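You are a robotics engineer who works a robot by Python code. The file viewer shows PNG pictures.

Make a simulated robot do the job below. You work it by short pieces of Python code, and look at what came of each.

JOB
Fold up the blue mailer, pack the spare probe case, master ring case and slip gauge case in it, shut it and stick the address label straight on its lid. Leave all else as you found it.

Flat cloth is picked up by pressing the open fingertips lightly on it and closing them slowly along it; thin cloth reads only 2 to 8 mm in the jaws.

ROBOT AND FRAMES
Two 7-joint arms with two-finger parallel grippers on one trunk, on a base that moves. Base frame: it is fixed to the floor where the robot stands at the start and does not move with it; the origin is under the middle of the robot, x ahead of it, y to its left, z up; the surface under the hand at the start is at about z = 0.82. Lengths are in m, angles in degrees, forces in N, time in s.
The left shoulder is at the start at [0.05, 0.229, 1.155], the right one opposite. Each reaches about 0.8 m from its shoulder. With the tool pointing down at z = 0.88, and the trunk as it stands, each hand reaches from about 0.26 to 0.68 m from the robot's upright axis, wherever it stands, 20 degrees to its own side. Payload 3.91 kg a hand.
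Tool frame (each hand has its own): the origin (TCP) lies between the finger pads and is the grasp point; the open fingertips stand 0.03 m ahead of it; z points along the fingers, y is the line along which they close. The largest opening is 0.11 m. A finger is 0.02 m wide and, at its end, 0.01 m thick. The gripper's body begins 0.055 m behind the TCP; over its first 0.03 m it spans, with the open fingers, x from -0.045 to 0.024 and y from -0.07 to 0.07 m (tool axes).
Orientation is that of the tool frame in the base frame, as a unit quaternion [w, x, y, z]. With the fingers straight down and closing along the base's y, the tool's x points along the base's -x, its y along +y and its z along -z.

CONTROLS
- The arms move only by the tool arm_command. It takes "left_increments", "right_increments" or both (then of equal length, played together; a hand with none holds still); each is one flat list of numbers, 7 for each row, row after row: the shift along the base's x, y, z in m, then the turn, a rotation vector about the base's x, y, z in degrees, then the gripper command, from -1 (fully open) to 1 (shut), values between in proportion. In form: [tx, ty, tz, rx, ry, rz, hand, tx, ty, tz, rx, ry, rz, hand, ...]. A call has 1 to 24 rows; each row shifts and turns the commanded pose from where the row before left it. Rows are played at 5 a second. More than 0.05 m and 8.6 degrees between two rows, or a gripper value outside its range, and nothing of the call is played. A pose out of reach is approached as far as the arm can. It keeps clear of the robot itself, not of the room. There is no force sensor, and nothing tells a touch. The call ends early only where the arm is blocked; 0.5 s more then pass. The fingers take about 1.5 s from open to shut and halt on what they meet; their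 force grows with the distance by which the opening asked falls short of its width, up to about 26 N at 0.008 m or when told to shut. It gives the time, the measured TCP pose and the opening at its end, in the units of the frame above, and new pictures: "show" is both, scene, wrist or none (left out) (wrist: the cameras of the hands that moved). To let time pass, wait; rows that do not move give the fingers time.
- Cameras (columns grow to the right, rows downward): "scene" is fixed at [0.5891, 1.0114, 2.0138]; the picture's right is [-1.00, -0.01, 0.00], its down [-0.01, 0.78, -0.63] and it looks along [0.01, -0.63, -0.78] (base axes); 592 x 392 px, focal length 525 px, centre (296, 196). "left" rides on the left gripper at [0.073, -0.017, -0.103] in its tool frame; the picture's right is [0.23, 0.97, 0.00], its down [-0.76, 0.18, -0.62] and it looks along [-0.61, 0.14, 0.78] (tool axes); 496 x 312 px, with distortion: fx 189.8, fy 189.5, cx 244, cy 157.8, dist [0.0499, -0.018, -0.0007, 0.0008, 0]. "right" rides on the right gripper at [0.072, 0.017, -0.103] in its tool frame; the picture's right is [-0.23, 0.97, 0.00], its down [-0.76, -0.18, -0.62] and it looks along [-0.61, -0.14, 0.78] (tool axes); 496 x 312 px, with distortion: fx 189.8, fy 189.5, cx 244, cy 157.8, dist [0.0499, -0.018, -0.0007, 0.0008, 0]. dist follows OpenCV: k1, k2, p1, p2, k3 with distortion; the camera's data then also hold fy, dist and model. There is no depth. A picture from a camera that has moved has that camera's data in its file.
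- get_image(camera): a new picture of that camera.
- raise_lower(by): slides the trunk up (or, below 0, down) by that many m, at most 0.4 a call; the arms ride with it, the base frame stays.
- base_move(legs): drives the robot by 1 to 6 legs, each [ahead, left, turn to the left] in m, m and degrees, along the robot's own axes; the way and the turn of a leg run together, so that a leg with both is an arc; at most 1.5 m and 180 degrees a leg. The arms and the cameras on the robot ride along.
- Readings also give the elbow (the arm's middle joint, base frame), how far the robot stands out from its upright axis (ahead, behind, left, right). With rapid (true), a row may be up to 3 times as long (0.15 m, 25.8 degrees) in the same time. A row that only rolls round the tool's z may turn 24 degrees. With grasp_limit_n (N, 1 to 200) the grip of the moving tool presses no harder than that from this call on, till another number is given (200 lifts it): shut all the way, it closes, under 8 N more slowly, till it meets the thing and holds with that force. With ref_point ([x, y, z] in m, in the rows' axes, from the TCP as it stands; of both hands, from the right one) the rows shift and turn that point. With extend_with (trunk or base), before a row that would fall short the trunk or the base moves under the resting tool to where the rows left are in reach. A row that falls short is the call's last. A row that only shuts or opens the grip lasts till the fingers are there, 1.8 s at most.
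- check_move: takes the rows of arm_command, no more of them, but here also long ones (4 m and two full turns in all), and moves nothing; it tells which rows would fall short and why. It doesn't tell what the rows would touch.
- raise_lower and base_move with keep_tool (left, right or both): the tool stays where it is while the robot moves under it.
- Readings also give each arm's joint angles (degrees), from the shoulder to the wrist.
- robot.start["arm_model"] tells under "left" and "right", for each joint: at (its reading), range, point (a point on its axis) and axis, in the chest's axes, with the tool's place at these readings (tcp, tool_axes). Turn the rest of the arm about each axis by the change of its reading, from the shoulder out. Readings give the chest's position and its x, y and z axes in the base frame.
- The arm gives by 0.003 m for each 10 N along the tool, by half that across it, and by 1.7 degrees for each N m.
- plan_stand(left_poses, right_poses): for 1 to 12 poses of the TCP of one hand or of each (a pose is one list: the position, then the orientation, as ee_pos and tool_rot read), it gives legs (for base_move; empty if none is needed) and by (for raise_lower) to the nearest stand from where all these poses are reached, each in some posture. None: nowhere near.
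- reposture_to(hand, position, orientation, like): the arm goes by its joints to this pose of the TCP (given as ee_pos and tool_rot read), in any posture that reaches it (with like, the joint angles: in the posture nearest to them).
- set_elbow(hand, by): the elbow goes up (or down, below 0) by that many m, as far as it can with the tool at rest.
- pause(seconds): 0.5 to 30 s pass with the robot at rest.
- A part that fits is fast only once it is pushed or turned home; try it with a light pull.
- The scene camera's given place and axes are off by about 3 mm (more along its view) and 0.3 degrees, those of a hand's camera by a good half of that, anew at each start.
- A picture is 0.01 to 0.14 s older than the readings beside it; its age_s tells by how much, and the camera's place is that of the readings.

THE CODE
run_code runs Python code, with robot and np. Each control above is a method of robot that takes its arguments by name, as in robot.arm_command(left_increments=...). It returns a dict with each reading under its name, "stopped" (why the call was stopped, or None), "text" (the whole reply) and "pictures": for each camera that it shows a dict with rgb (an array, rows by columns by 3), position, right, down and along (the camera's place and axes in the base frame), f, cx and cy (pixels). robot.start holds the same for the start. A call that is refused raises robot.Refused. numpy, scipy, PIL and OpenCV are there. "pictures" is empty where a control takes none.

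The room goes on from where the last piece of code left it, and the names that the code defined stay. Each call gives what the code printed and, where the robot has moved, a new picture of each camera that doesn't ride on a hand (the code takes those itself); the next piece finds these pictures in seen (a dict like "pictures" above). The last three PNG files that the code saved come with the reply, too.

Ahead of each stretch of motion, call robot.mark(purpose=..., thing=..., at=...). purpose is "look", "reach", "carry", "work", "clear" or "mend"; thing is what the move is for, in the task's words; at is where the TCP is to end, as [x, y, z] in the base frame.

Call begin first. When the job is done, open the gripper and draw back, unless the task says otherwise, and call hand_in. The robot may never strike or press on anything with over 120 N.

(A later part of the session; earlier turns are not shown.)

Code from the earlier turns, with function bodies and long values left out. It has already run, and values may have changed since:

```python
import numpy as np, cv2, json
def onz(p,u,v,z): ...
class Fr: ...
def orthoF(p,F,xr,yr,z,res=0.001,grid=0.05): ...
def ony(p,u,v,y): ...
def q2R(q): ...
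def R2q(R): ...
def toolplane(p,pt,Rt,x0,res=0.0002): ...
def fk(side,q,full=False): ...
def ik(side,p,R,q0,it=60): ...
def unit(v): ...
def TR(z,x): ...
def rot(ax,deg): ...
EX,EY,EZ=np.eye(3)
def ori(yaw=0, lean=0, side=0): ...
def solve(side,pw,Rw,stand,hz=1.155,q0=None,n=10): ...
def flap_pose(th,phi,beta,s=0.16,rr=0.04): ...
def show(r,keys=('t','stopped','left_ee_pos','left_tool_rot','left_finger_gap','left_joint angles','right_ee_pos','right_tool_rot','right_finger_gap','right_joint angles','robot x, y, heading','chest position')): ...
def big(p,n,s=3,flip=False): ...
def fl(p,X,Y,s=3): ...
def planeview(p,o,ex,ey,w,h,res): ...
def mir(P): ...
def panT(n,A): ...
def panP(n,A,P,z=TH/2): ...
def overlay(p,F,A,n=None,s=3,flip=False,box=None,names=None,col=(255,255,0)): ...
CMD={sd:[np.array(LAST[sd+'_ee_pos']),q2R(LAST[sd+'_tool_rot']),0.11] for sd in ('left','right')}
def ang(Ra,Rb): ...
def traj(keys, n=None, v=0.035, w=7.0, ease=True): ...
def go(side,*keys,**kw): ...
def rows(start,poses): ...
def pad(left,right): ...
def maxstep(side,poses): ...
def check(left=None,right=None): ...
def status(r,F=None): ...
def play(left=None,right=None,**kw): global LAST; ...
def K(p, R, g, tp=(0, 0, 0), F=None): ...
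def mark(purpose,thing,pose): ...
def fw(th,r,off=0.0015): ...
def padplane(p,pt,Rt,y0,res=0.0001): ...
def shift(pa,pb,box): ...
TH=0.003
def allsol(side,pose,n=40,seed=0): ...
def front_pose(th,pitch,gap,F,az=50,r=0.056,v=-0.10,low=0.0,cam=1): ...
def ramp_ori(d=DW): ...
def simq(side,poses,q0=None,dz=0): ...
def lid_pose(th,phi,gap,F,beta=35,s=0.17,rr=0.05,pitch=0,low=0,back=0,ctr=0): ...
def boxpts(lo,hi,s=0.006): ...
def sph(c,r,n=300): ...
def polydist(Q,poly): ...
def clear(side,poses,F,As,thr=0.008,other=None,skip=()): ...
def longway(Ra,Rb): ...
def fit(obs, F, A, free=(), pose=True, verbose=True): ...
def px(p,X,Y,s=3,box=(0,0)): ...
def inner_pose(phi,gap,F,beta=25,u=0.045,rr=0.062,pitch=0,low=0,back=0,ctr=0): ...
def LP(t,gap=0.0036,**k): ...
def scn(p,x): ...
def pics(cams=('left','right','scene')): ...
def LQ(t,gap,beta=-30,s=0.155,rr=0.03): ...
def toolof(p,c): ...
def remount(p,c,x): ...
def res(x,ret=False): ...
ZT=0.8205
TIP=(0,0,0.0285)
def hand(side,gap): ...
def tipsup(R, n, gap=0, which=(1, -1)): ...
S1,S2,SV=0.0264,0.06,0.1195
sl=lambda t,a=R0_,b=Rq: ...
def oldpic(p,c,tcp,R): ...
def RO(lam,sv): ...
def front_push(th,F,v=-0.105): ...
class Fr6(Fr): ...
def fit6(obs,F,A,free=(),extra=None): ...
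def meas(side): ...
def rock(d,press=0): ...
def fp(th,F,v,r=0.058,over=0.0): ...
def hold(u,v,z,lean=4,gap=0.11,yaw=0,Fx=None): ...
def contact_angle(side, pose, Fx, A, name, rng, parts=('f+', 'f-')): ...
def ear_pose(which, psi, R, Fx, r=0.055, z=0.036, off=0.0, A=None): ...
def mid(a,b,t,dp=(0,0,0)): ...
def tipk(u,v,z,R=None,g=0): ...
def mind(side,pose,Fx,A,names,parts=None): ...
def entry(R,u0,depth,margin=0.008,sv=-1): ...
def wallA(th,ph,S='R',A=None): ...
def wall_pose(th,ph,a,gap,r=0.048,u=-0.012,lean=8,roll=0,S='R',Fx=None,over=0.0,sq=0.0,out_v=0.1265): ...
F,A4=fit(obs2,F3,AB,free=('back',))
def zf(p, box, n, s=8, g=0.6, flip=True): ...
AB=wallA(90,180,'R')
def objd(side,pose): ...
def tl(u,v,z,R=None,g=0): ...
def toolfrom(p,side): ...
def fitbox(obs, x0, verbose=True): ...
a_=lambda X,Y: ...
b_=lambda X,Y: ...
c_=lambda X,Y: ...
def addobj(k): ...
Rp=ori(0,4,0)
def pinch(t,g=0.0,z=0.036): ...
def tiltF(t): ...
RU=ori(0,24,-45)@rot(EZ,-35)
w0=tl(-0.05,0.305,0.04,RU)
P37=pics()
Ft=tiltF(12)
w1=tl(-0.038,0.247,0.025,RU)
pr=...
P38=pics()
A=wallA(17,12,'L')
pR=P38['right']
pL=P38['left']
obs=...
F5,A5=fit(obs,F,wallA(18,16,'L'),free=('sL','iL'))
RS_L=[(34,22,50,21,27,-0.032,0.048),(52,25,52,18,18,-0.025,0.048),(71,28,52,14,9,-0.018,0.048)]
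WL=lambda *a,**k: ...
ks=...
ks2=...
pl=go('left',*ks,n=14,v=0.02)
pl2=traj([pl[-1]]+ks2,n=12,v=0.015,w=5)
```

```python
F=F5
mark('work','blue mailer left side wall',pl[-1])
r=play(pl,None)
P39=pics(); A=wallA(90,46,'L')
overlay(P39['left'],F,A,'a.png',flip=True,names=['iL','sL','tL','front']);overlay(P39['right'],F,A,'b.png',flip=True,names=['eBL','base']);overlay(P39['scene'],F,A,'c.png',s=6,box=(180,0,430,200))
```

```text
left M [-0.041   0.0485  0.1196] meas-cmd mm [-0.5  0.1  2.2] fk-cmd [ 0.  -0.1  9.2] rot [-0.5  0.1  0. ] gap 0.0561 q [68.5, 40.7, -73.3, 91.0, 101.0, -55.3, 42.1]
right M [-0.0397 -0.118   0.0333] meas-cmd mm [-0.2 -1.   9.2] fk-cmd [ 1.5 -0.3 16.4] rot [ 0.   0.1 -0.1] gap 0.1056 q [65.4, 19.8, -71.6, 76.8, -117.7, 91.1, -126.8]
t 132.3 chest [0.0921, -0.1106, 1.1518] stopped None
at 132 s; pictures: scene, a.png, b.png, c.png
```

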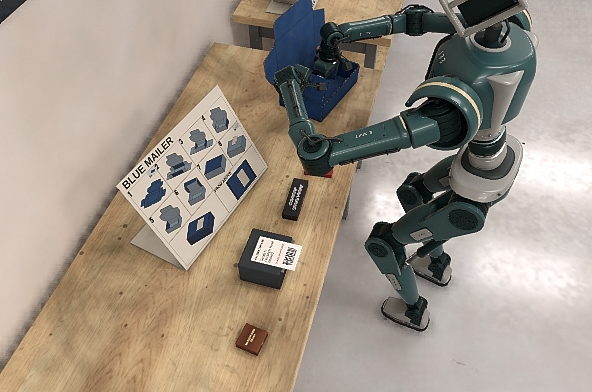

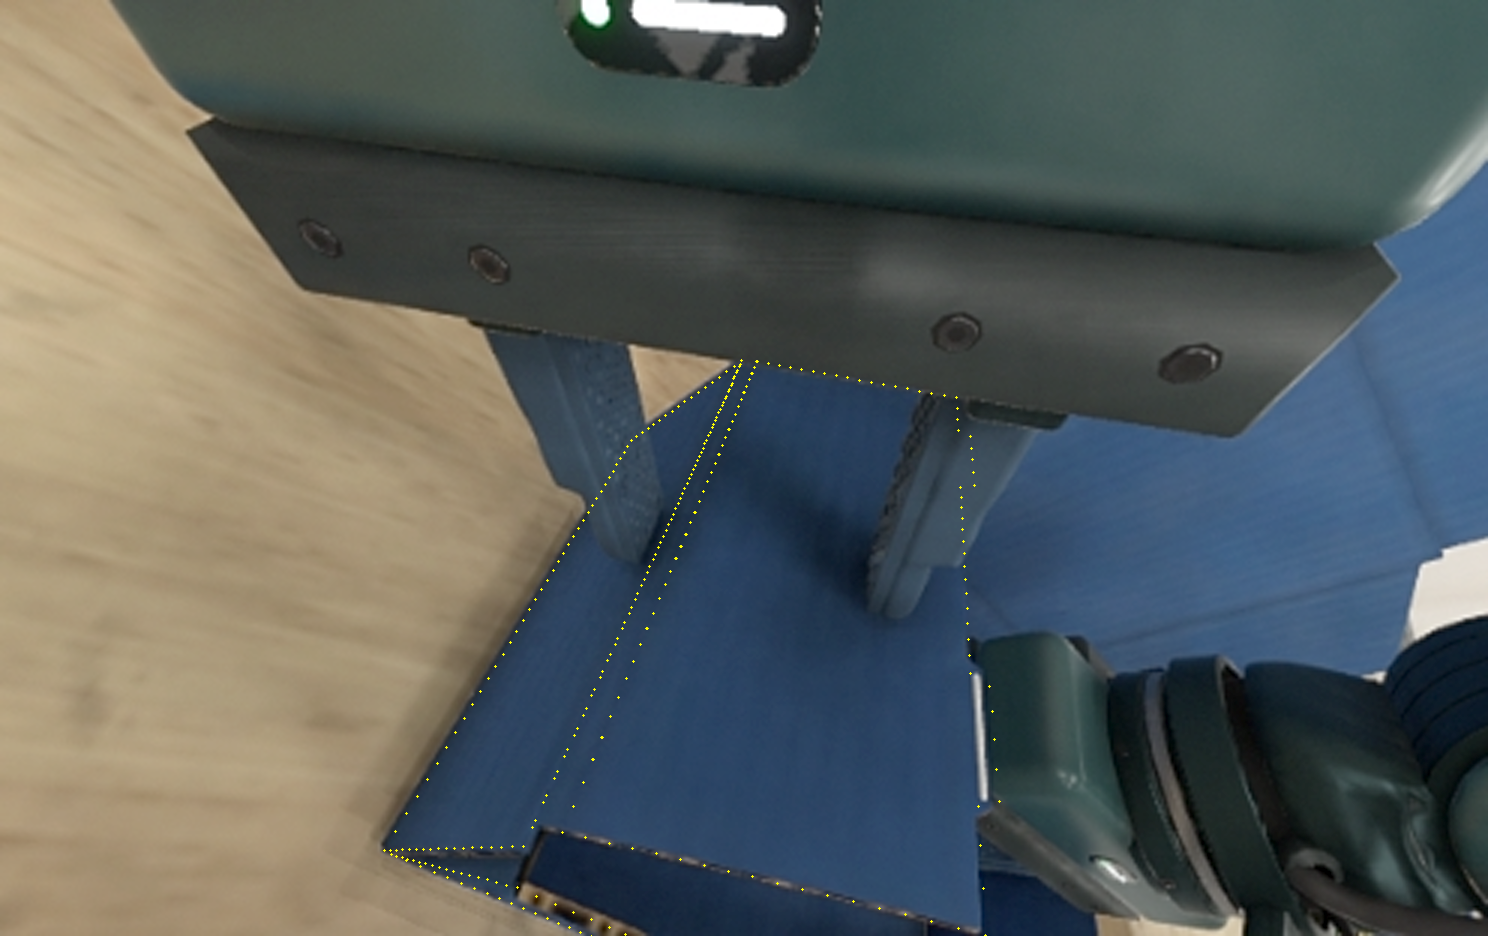

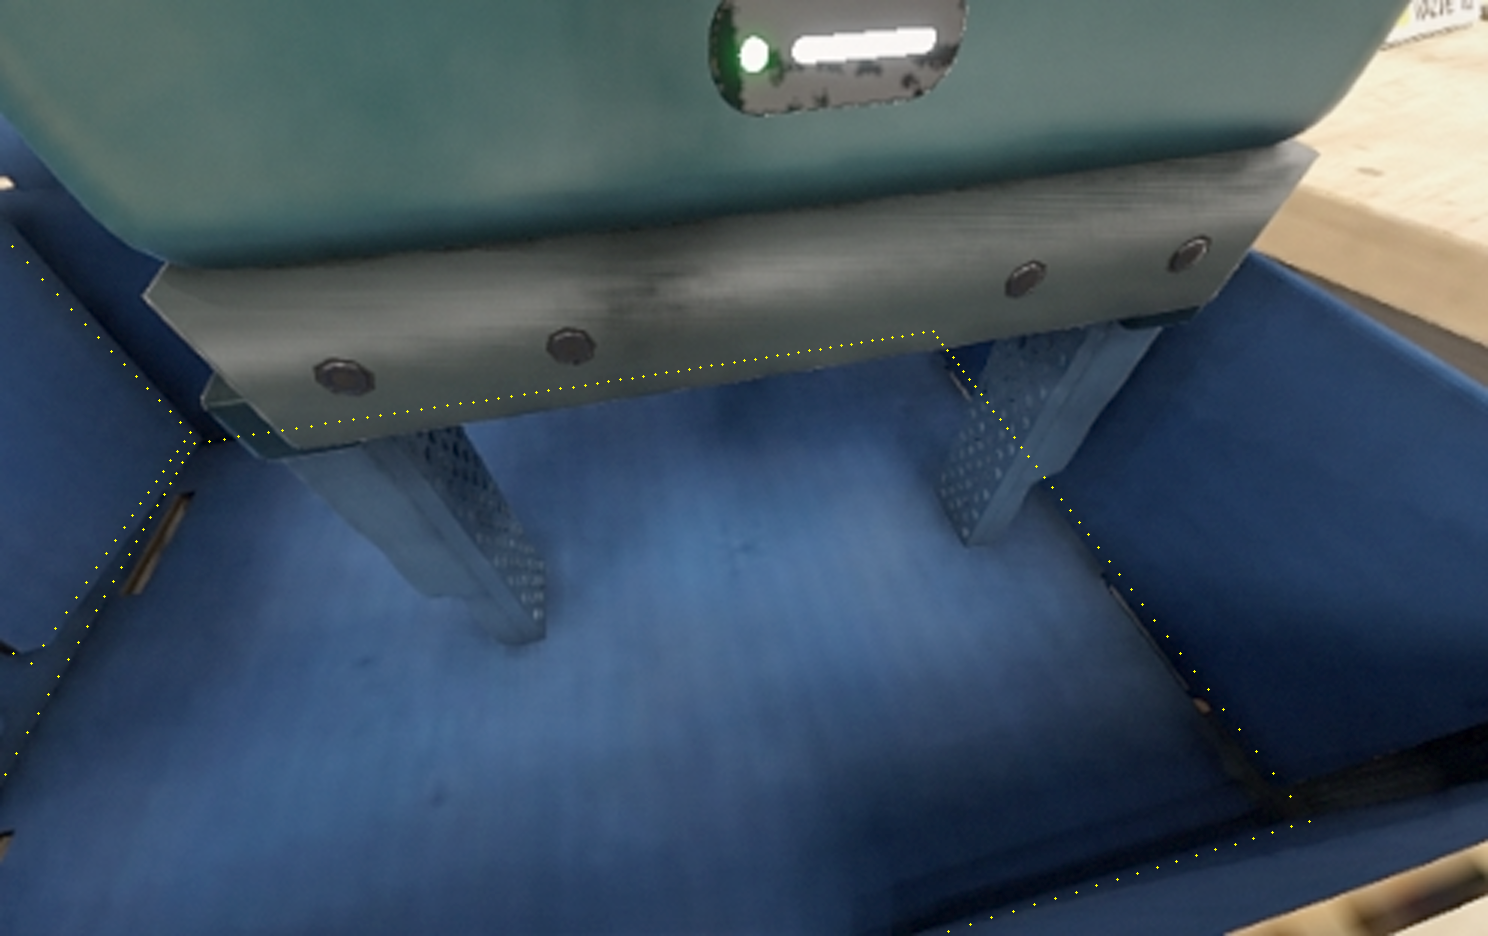

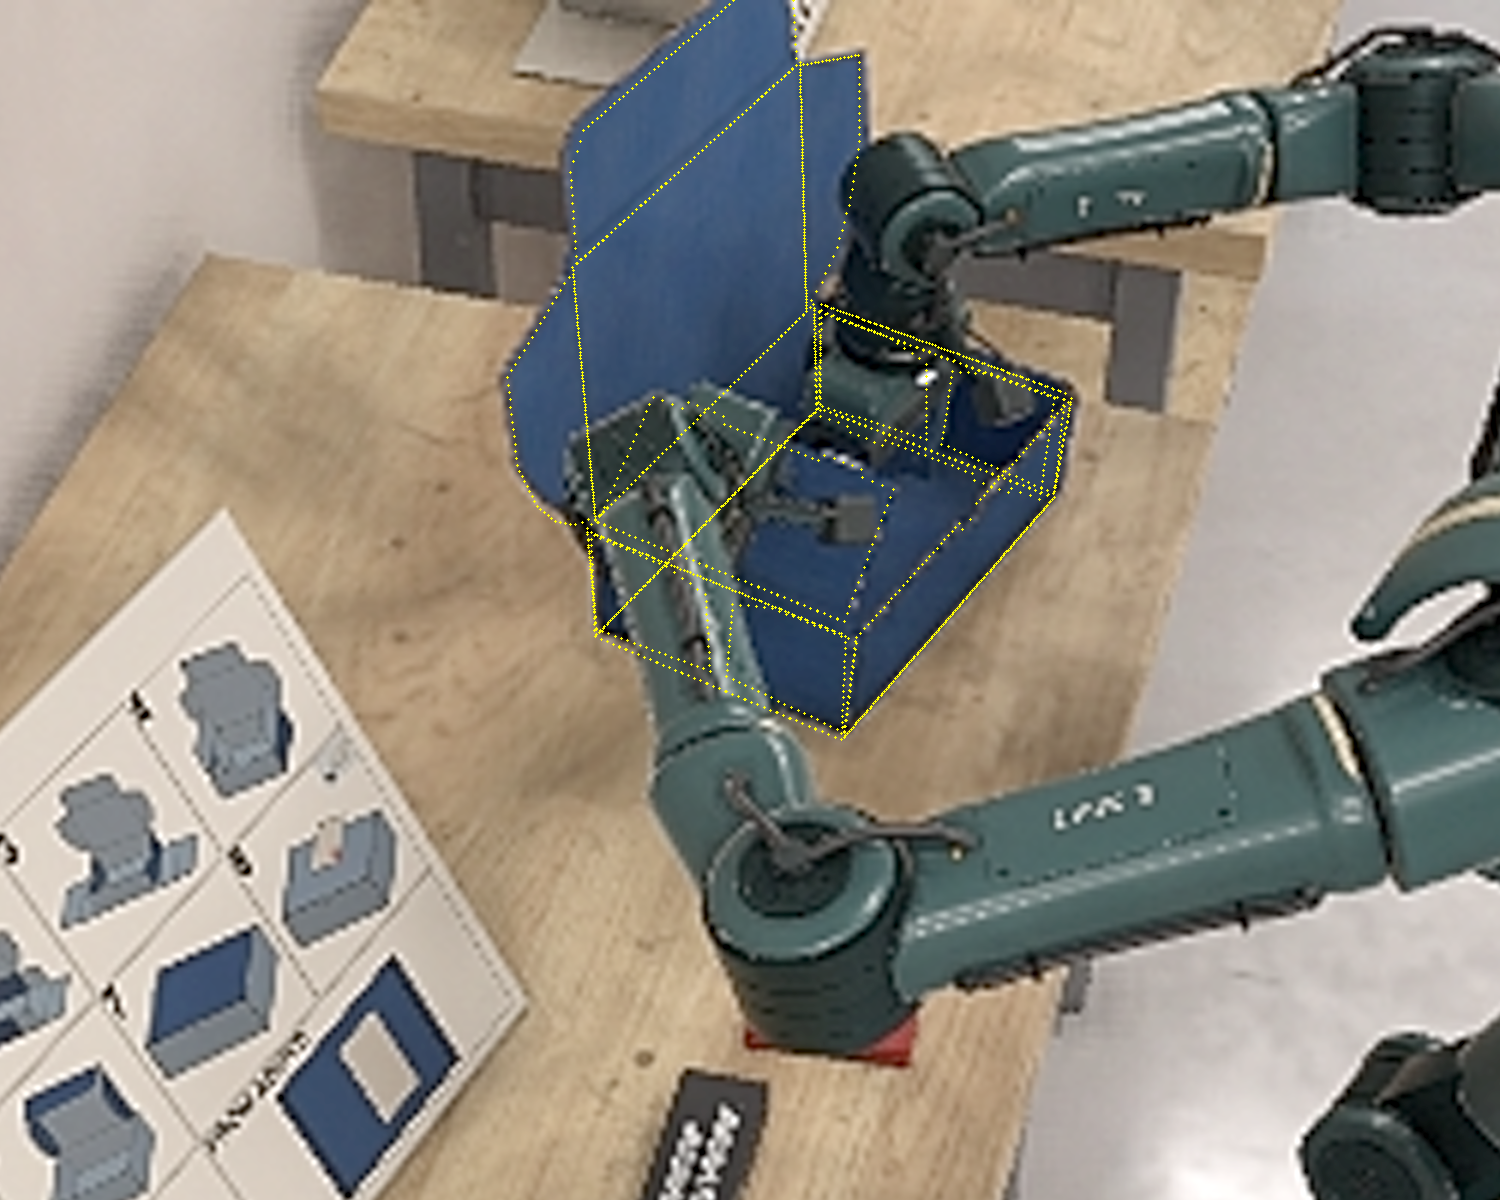

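```python
print([mind('right',meas('right'),F,wallA(90,ph,'L'),['iL']).round(3)[0] for ph in (60,70,80,90,100,110)])
ks3=[K([-0.012,0.1145,0.0355],ori(0,8,-2),0.021,TIP,F),K([-0.012,0.1195,0.036],ori(0,8,-1),0.009,TIP,F),K([-0.012,0.1215,0.0365],ori(0,8,0),0.0,TIP,F)]
pl=traj([tuple(CMD['left'])]+ks2,n=12,v=0.015,w=5)+ks3+[ks3[-1]]*2
mark('work','blue mailer left inner wall',pl[-1])
r=play(pl,None)
P40=pics(); A=wallA(90,180,'L')
overlay(P40['left'],F,A,'a.png',flip=True,names=[]);overlay(P40['right'],F,A,'b.png',flip=True,names=[]);zf(P40['right'],(0,400,300,900),'c.png',s=7)
```

```text
[np.float64(0.023), np.float64(0.017), np.float64(0.013), np.float64(0.01), np.float64(0.013), np.float64(0.017)]
left M [-0.0404  0.0348  0.0684] meas-cmd mm [ 0.8 -4.5  3.7] fk-cmd [ 1.2 -3.7 13. ] rot [-1.4 -0.1  0.2] gap 0.0201 q [82.9, 21.5, -93.1, 83.7, 77.4, -78.6, 63.1]
right M [-0.0396 -0.1178  0.0333] meas-cmd mm [-0.2 -0.9  9.2] fk-cmd [ 1.1 -0.2 18.1] rot [ 0.1 -0.  -0.1] gap 0.1056 q [65.6, 19.8, -71.6, 76.9, -117.5, 91.4, -126.6]
t 135.8 chest [0.0904, -0.1099, 1.1497] stopped None
at 136 s; pictures: scene, a.png, b.png, c.png
```

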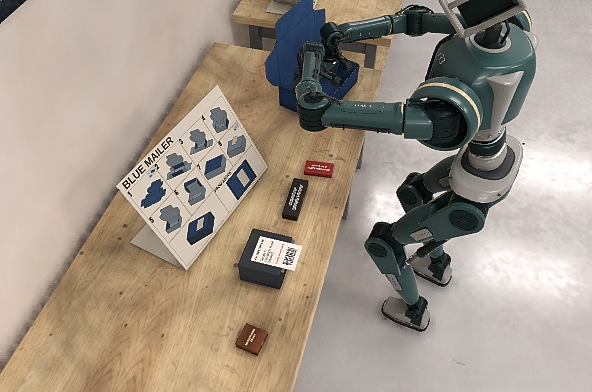

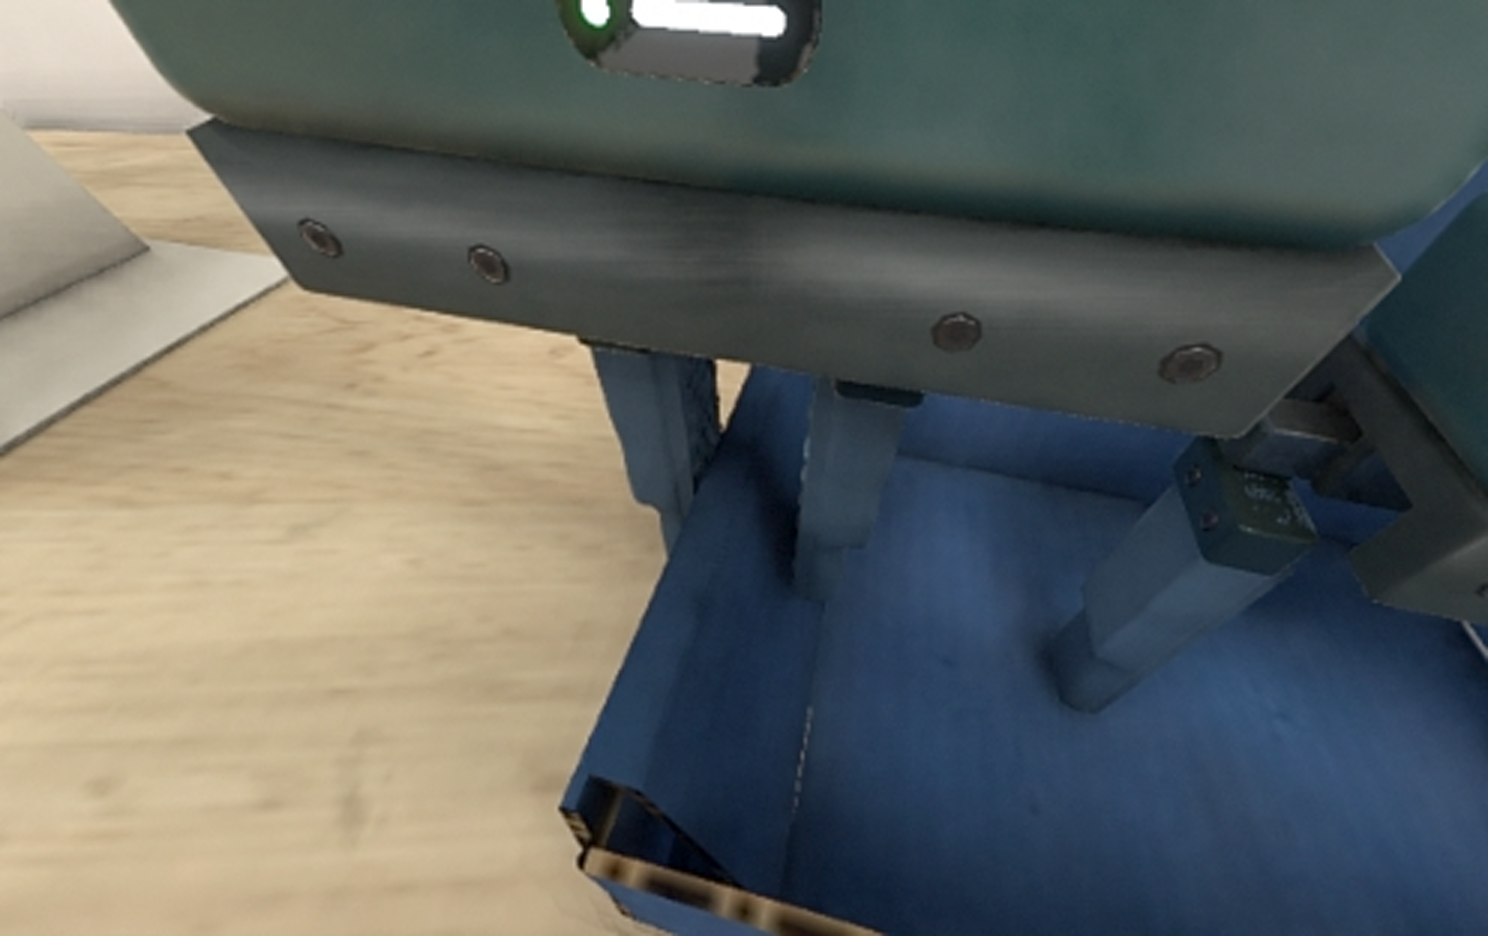

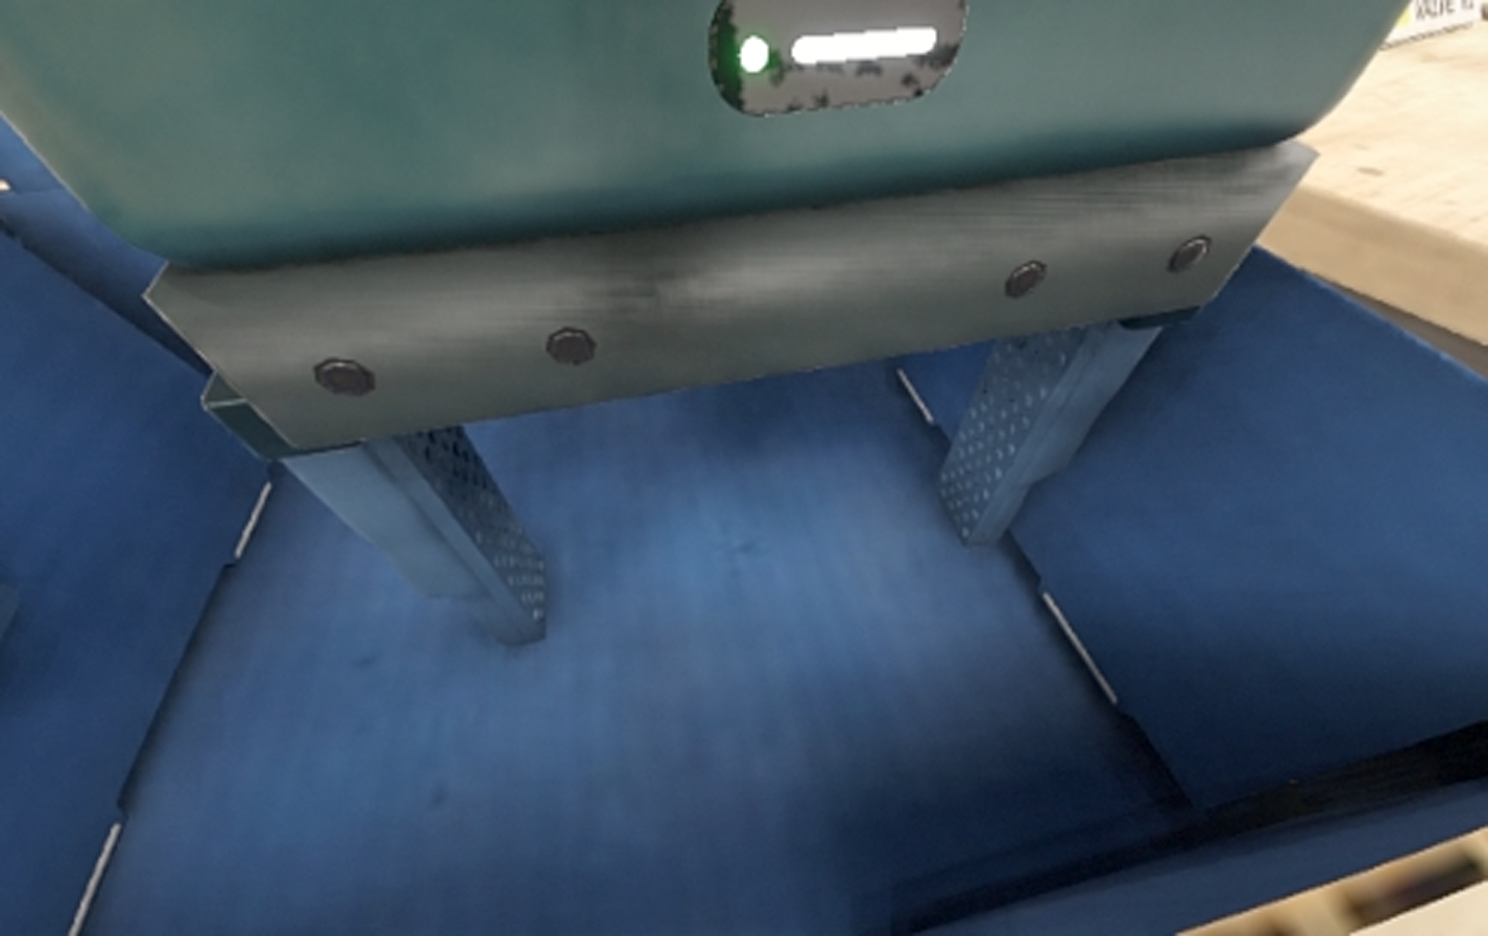

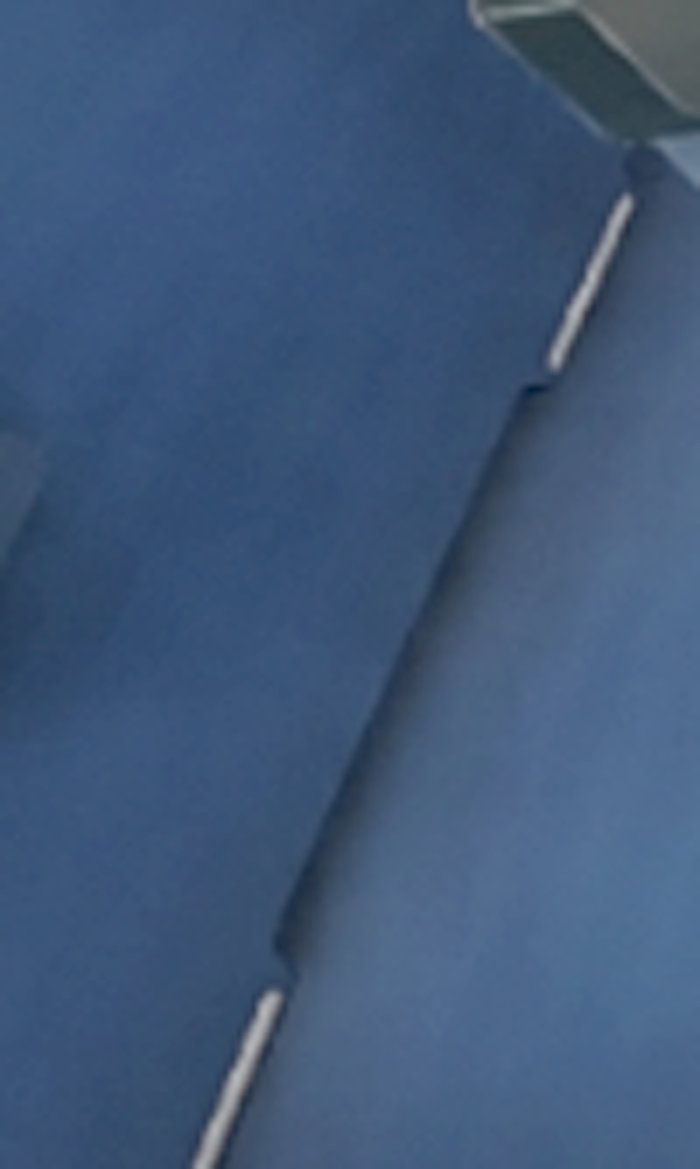

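```python
pR=P40['right']
for X,Y in ((1047,595),(1115,700),(900,372),(932,420),(268,485),(237,555),(117,825)): print(F.l(onz(*fl(pR,X,Y),ZT+0.005)).round(4))
k=K([-0.012,0.1215,0.043],ori(0,8,0),0.0,TIP,F)
pl=go('left',k,n=4); pl+=[pl[-1]]*2
mark('mend','blue mailer left inner wall',pl[-1])
r=play(pl,None)
P41=pics()
overlay(P41['left'],F,A,'a.png',flip=True,names=[]);overlay(P41['right'],F,A,'b.png',flip=True,names=[]);zf(P41['right'],(0,400,300,900),'c.png',s=7)
```

```text
[-0.0299 -0.1015  0.005 ]
[-0.0551 -0.1013  0.005 ]
[ 0.0582 -0.1008  0.005 ]
[ 0.0334 -0.1012  0.005 ]
[0.0539 0.0943 0.005 ]
[0.0297 0.0943 0.005 ]
[-0.0316  0.0945  0.005 ]
left M [-0.0418  0.0375  0.0696] meas-cmd mm [-0.7 -1.9 -1.6] fk-cmd [-0.6 -1.6  6.9] rot [-0.9 -0.1  0.4] gap 0.0198 q [83.0, 21.7, -93.1, 84.1, 77.4, -79.2, 63.6]
right M [-0.0392 -0.1151  0.0319] meas-cmd mm [0.3 1.9 7.8] fk-cmd [ 0.8  1.8 18.6] rot [0.3 0.1 0.2] gap 0.1056 q [65.6, 19.7, -71.5, 77.0, -117.4, 91.3, -126.8]
t 137.1 chest [0.0906, -0.1097, 1.1471] stopped None
at 137 s; pictures: scene, a.png, b.png, c.png
```

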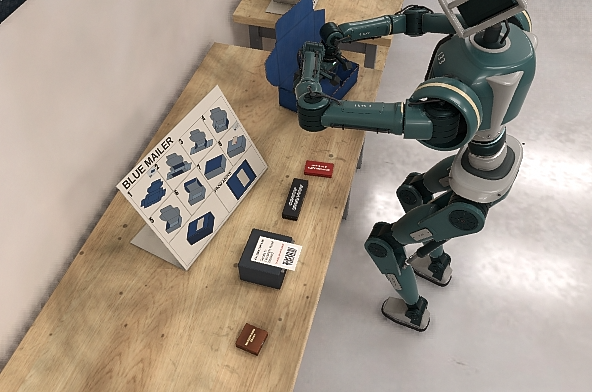

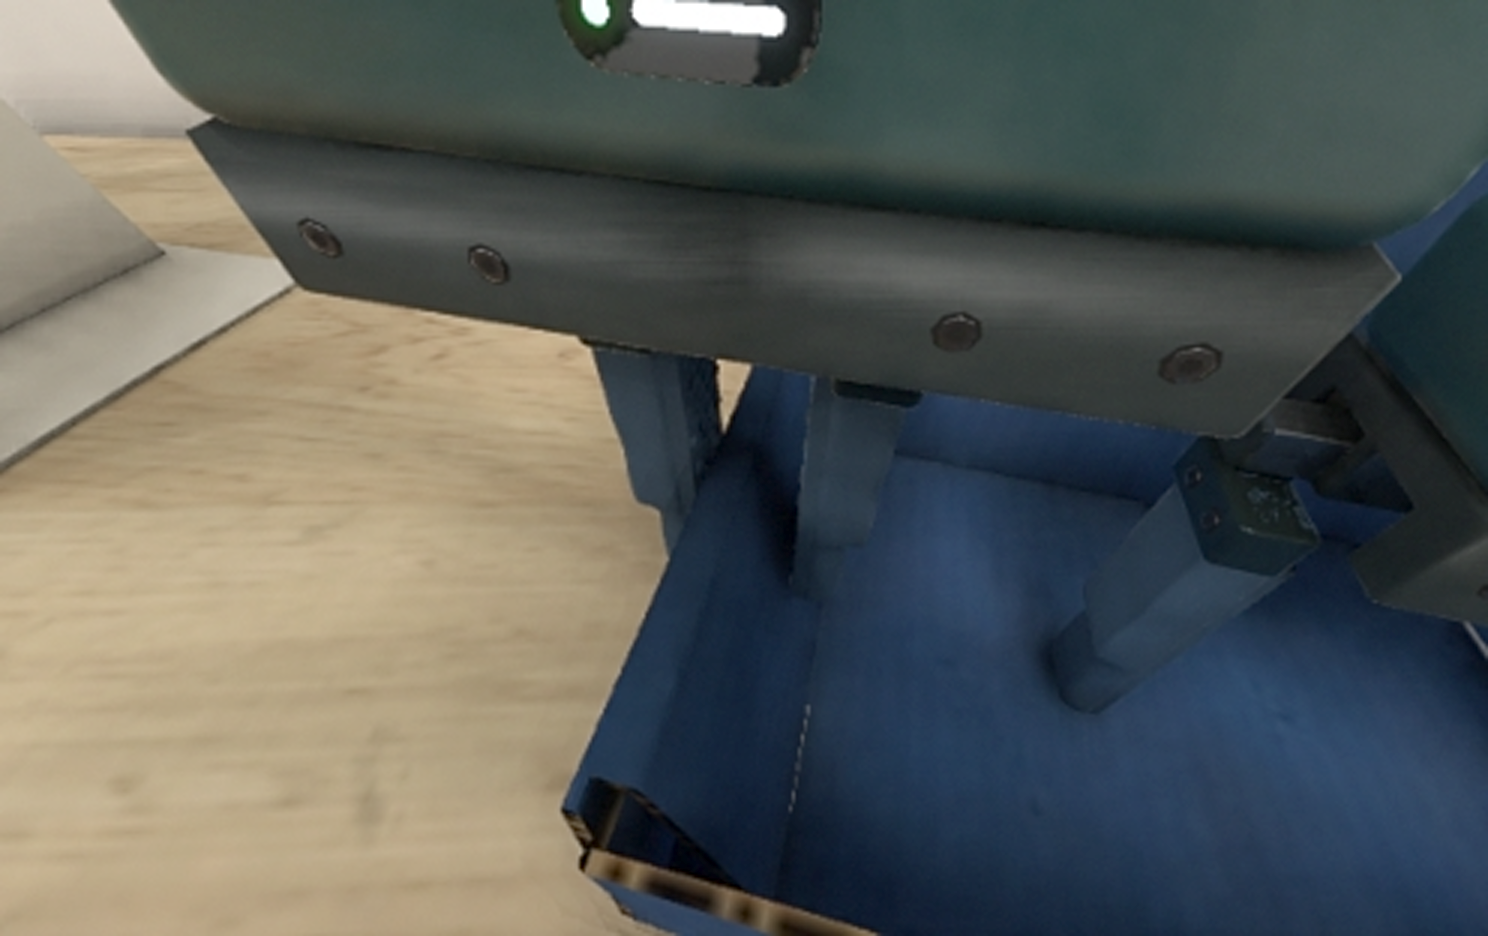

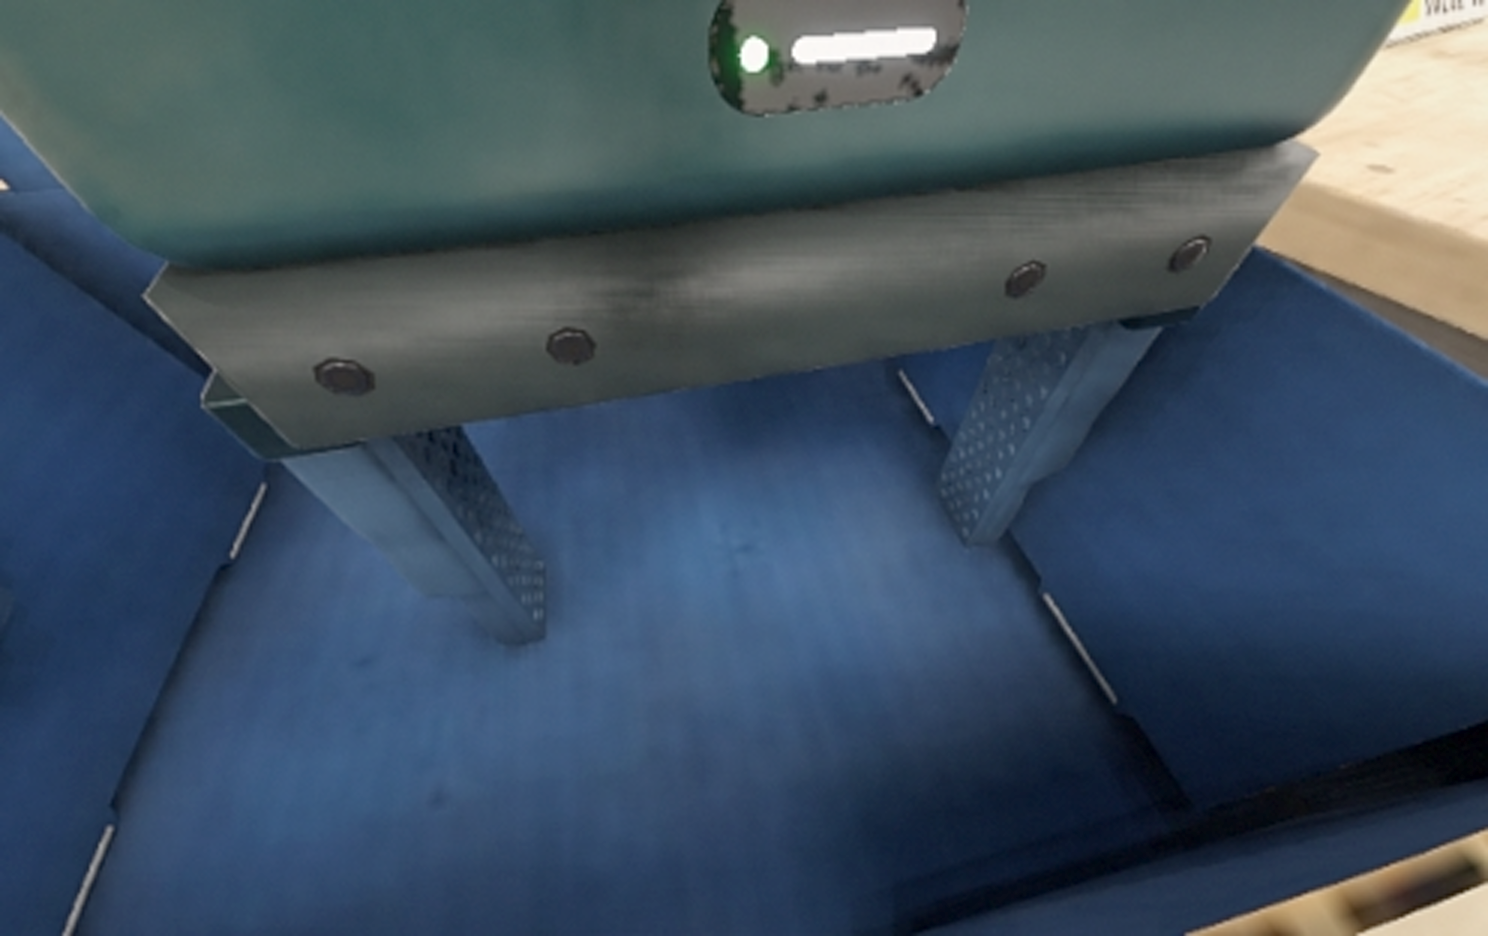

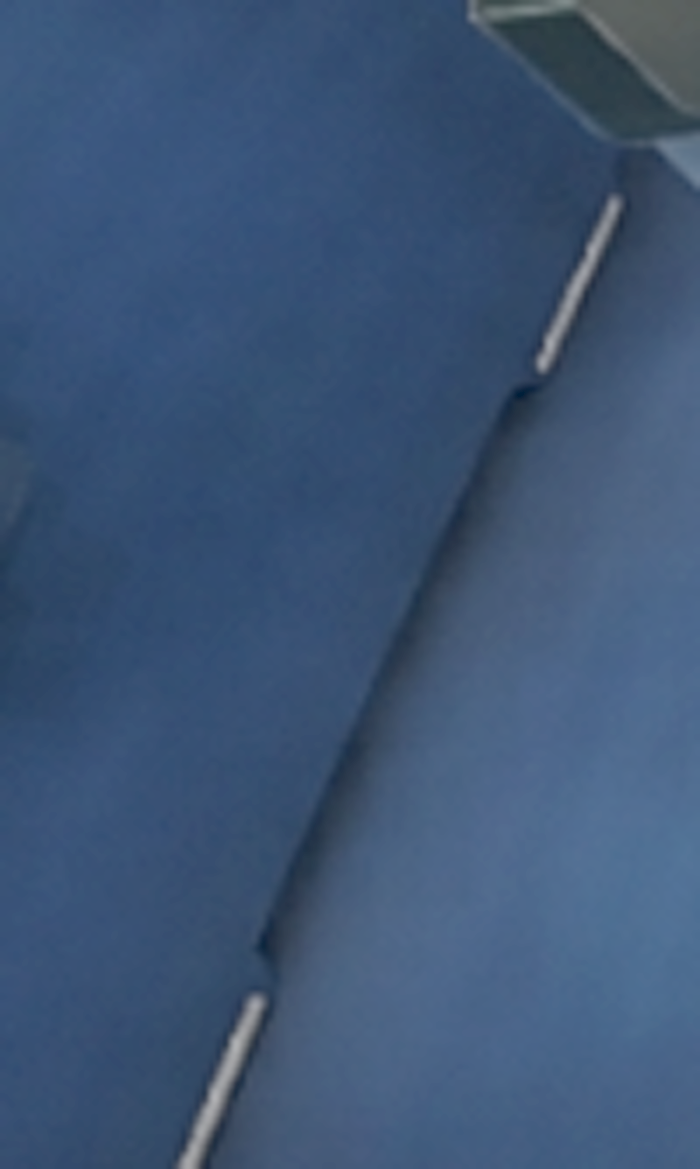

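```python
def shiftF(Fx,du,dv,dy=0):
    o=Fx.w([du,dv,0]); return Fr(o[0],o[1],Fx.yaw+dy,ZT)
F=shiftF(F,0.0003,0.002)
p_,R_,g_=meas('left'); print(F.l(p_+R_@np.array(TIP)))
tp=lambda v,z,g,a=0:K([-0.012,v,z],ori(0,8,a),g,TIP,F)
pl=[tp(0.1155,0.040,0.018),tp(0.1135,0.034,0.025),tp(0.1115,0.026,0.029),tp(0.110,0.018,0.032),tp(0.1095,0.014,0.033),tp(0.1095,0.014,0.033)]
mark('mend','blue mailer left inner wall',pl[-1])
r=play(pl,None)
p_,R_,g_=meas('left'); print(F.l(p_+R_@np.array(TIP)))
P42=pics()
overlay(P42['left'],F,A,'a.png',flip=True,names=[]);overlay(P42['right'],F,A,'b.png',flip=True,names=[])
```

```text
[-0.01278648  0.11712801  0.04139012]
left M [-0.0418  0.0308  0.0424] meas-cmd mm [-0.4  1.4  0.2] fk-cmd [0.2 1.  7.9] rot [0.2 0.2 0.2] gap 0.0332 q [80.8, 19.1, -95.0, 81.0, 75.4, -77.5, 63.5]
right M [-0.0393 -0.1154  0.0315] meas-cmd mm [0.1 1.6 7.4] fk-cmd [ 0.3  1.5 16.4] rot [ 0.1 -0.3  0.2] gap 0.1049 q [64.8, 19.6, -70.8, 77.2, -118.5, 91.5, -126.9]
t 139.0 chest [0.0906, -0.1084, 1.149] stopped None
[-0.01255499  0.11096256  0.0141647 ]
at 139 s; pictures: scene, a.png, b.png
```

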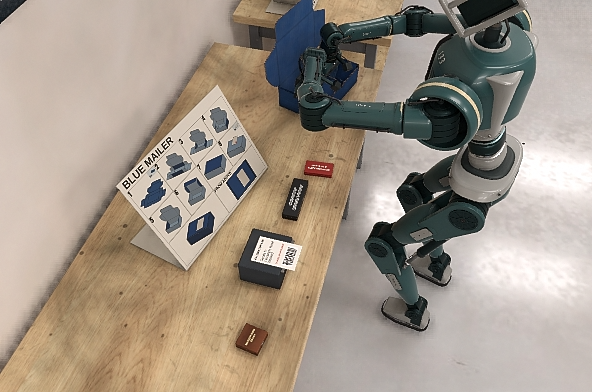

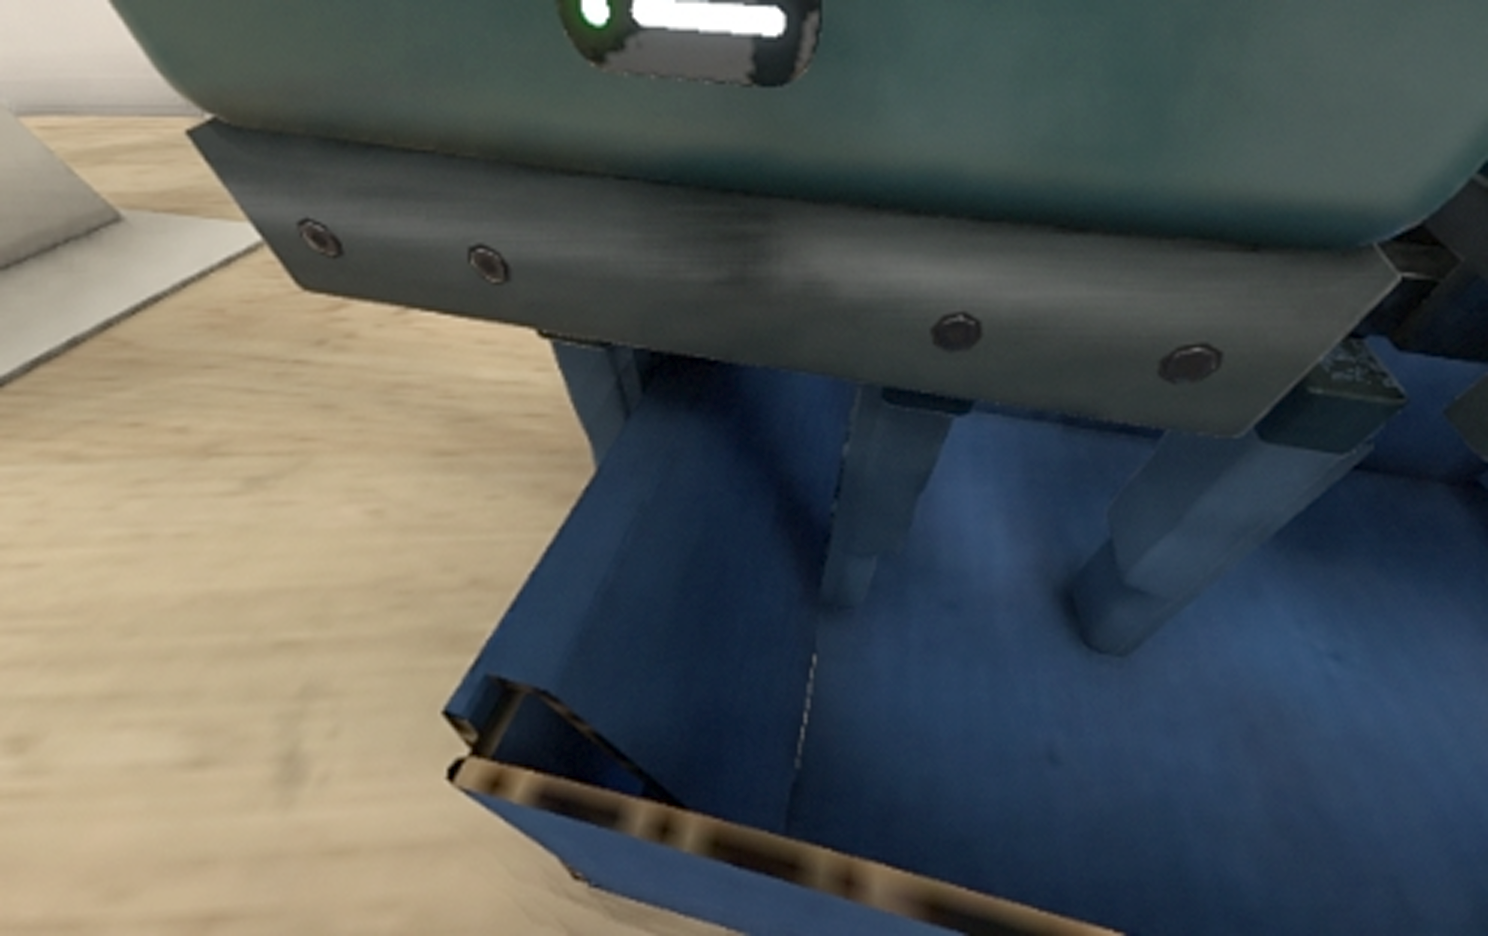

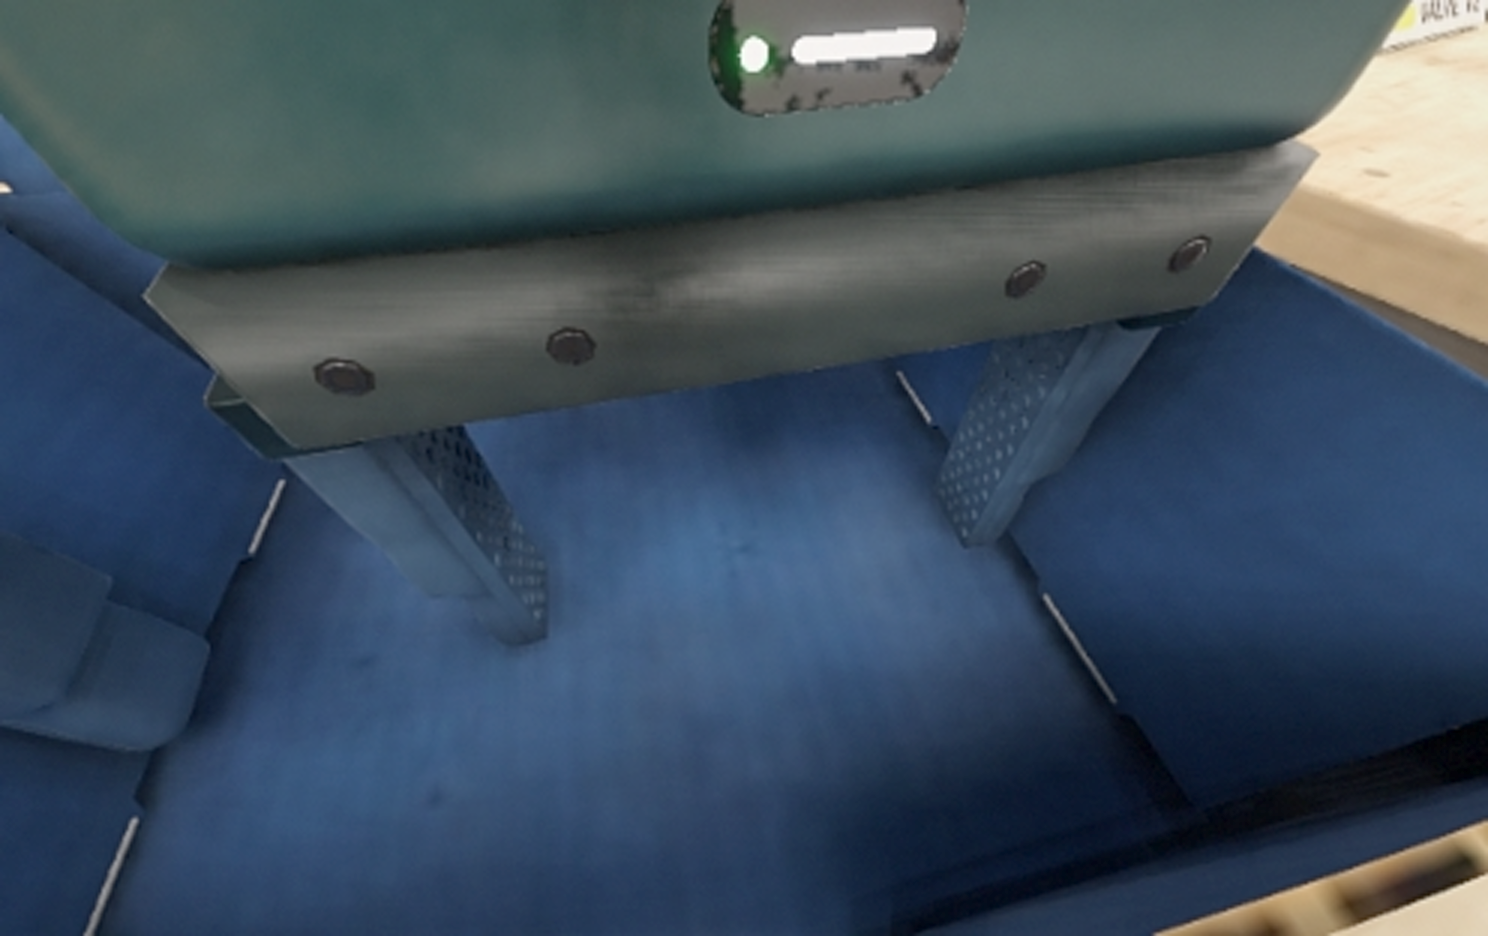

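```python
pl=[tp(0.1125,0.0145,0.026),tp(0.116,0.0145,0.018),tp(0.119,0.015,0.010),tp(0.121,0.015,0.003),tp(0.1215,0.015,0.0),tp(0.1215,0.015,0.0)]
mark('work','blue mailer left inner wall',pl[-1])
r=play(pl,None)
p_,R_,g_=meas('left'); print(F.l(p_+R_@np.array(TIP)))
P43=pics()
overlay(P43['left'],F,A,'a.png',flip=True,names=[]);overlay(P43['right'],F,A,'b.png',flip=True,names=[]);zf(P43['right'],(0,400,300,900),'c.png',s=7)
```

```text
left M [-0.0408  0.0425  0.0448] meas-cmd mm [-0.   1.1  1.6] fk-cmd [0.3 0.4 8.9] rot [0.1 0.2 0.1] gap 0.009 q [80.8, 21.1, -94.6, 82.3, 75.5, -77.5, 62.7]
right M [-0.0405 -0.1154  0.0329] meas-cmd mm [-1.1  1.6  8.8] fk-cmd [ 0.6  0.6 16.3] rot [ 0.1 -0.3  0.2] gap 0.1049 q [64.8, 19.7, -70.8, 77.2, -118.5, 91.5, -126.9]
t 140.9 chest [0.0905, -0.1086, 1.149] stopped None
[-0.012183    0.12265838  0.01656654]
at 141 s; pictures: scene, a.png, b.png, c.png
```

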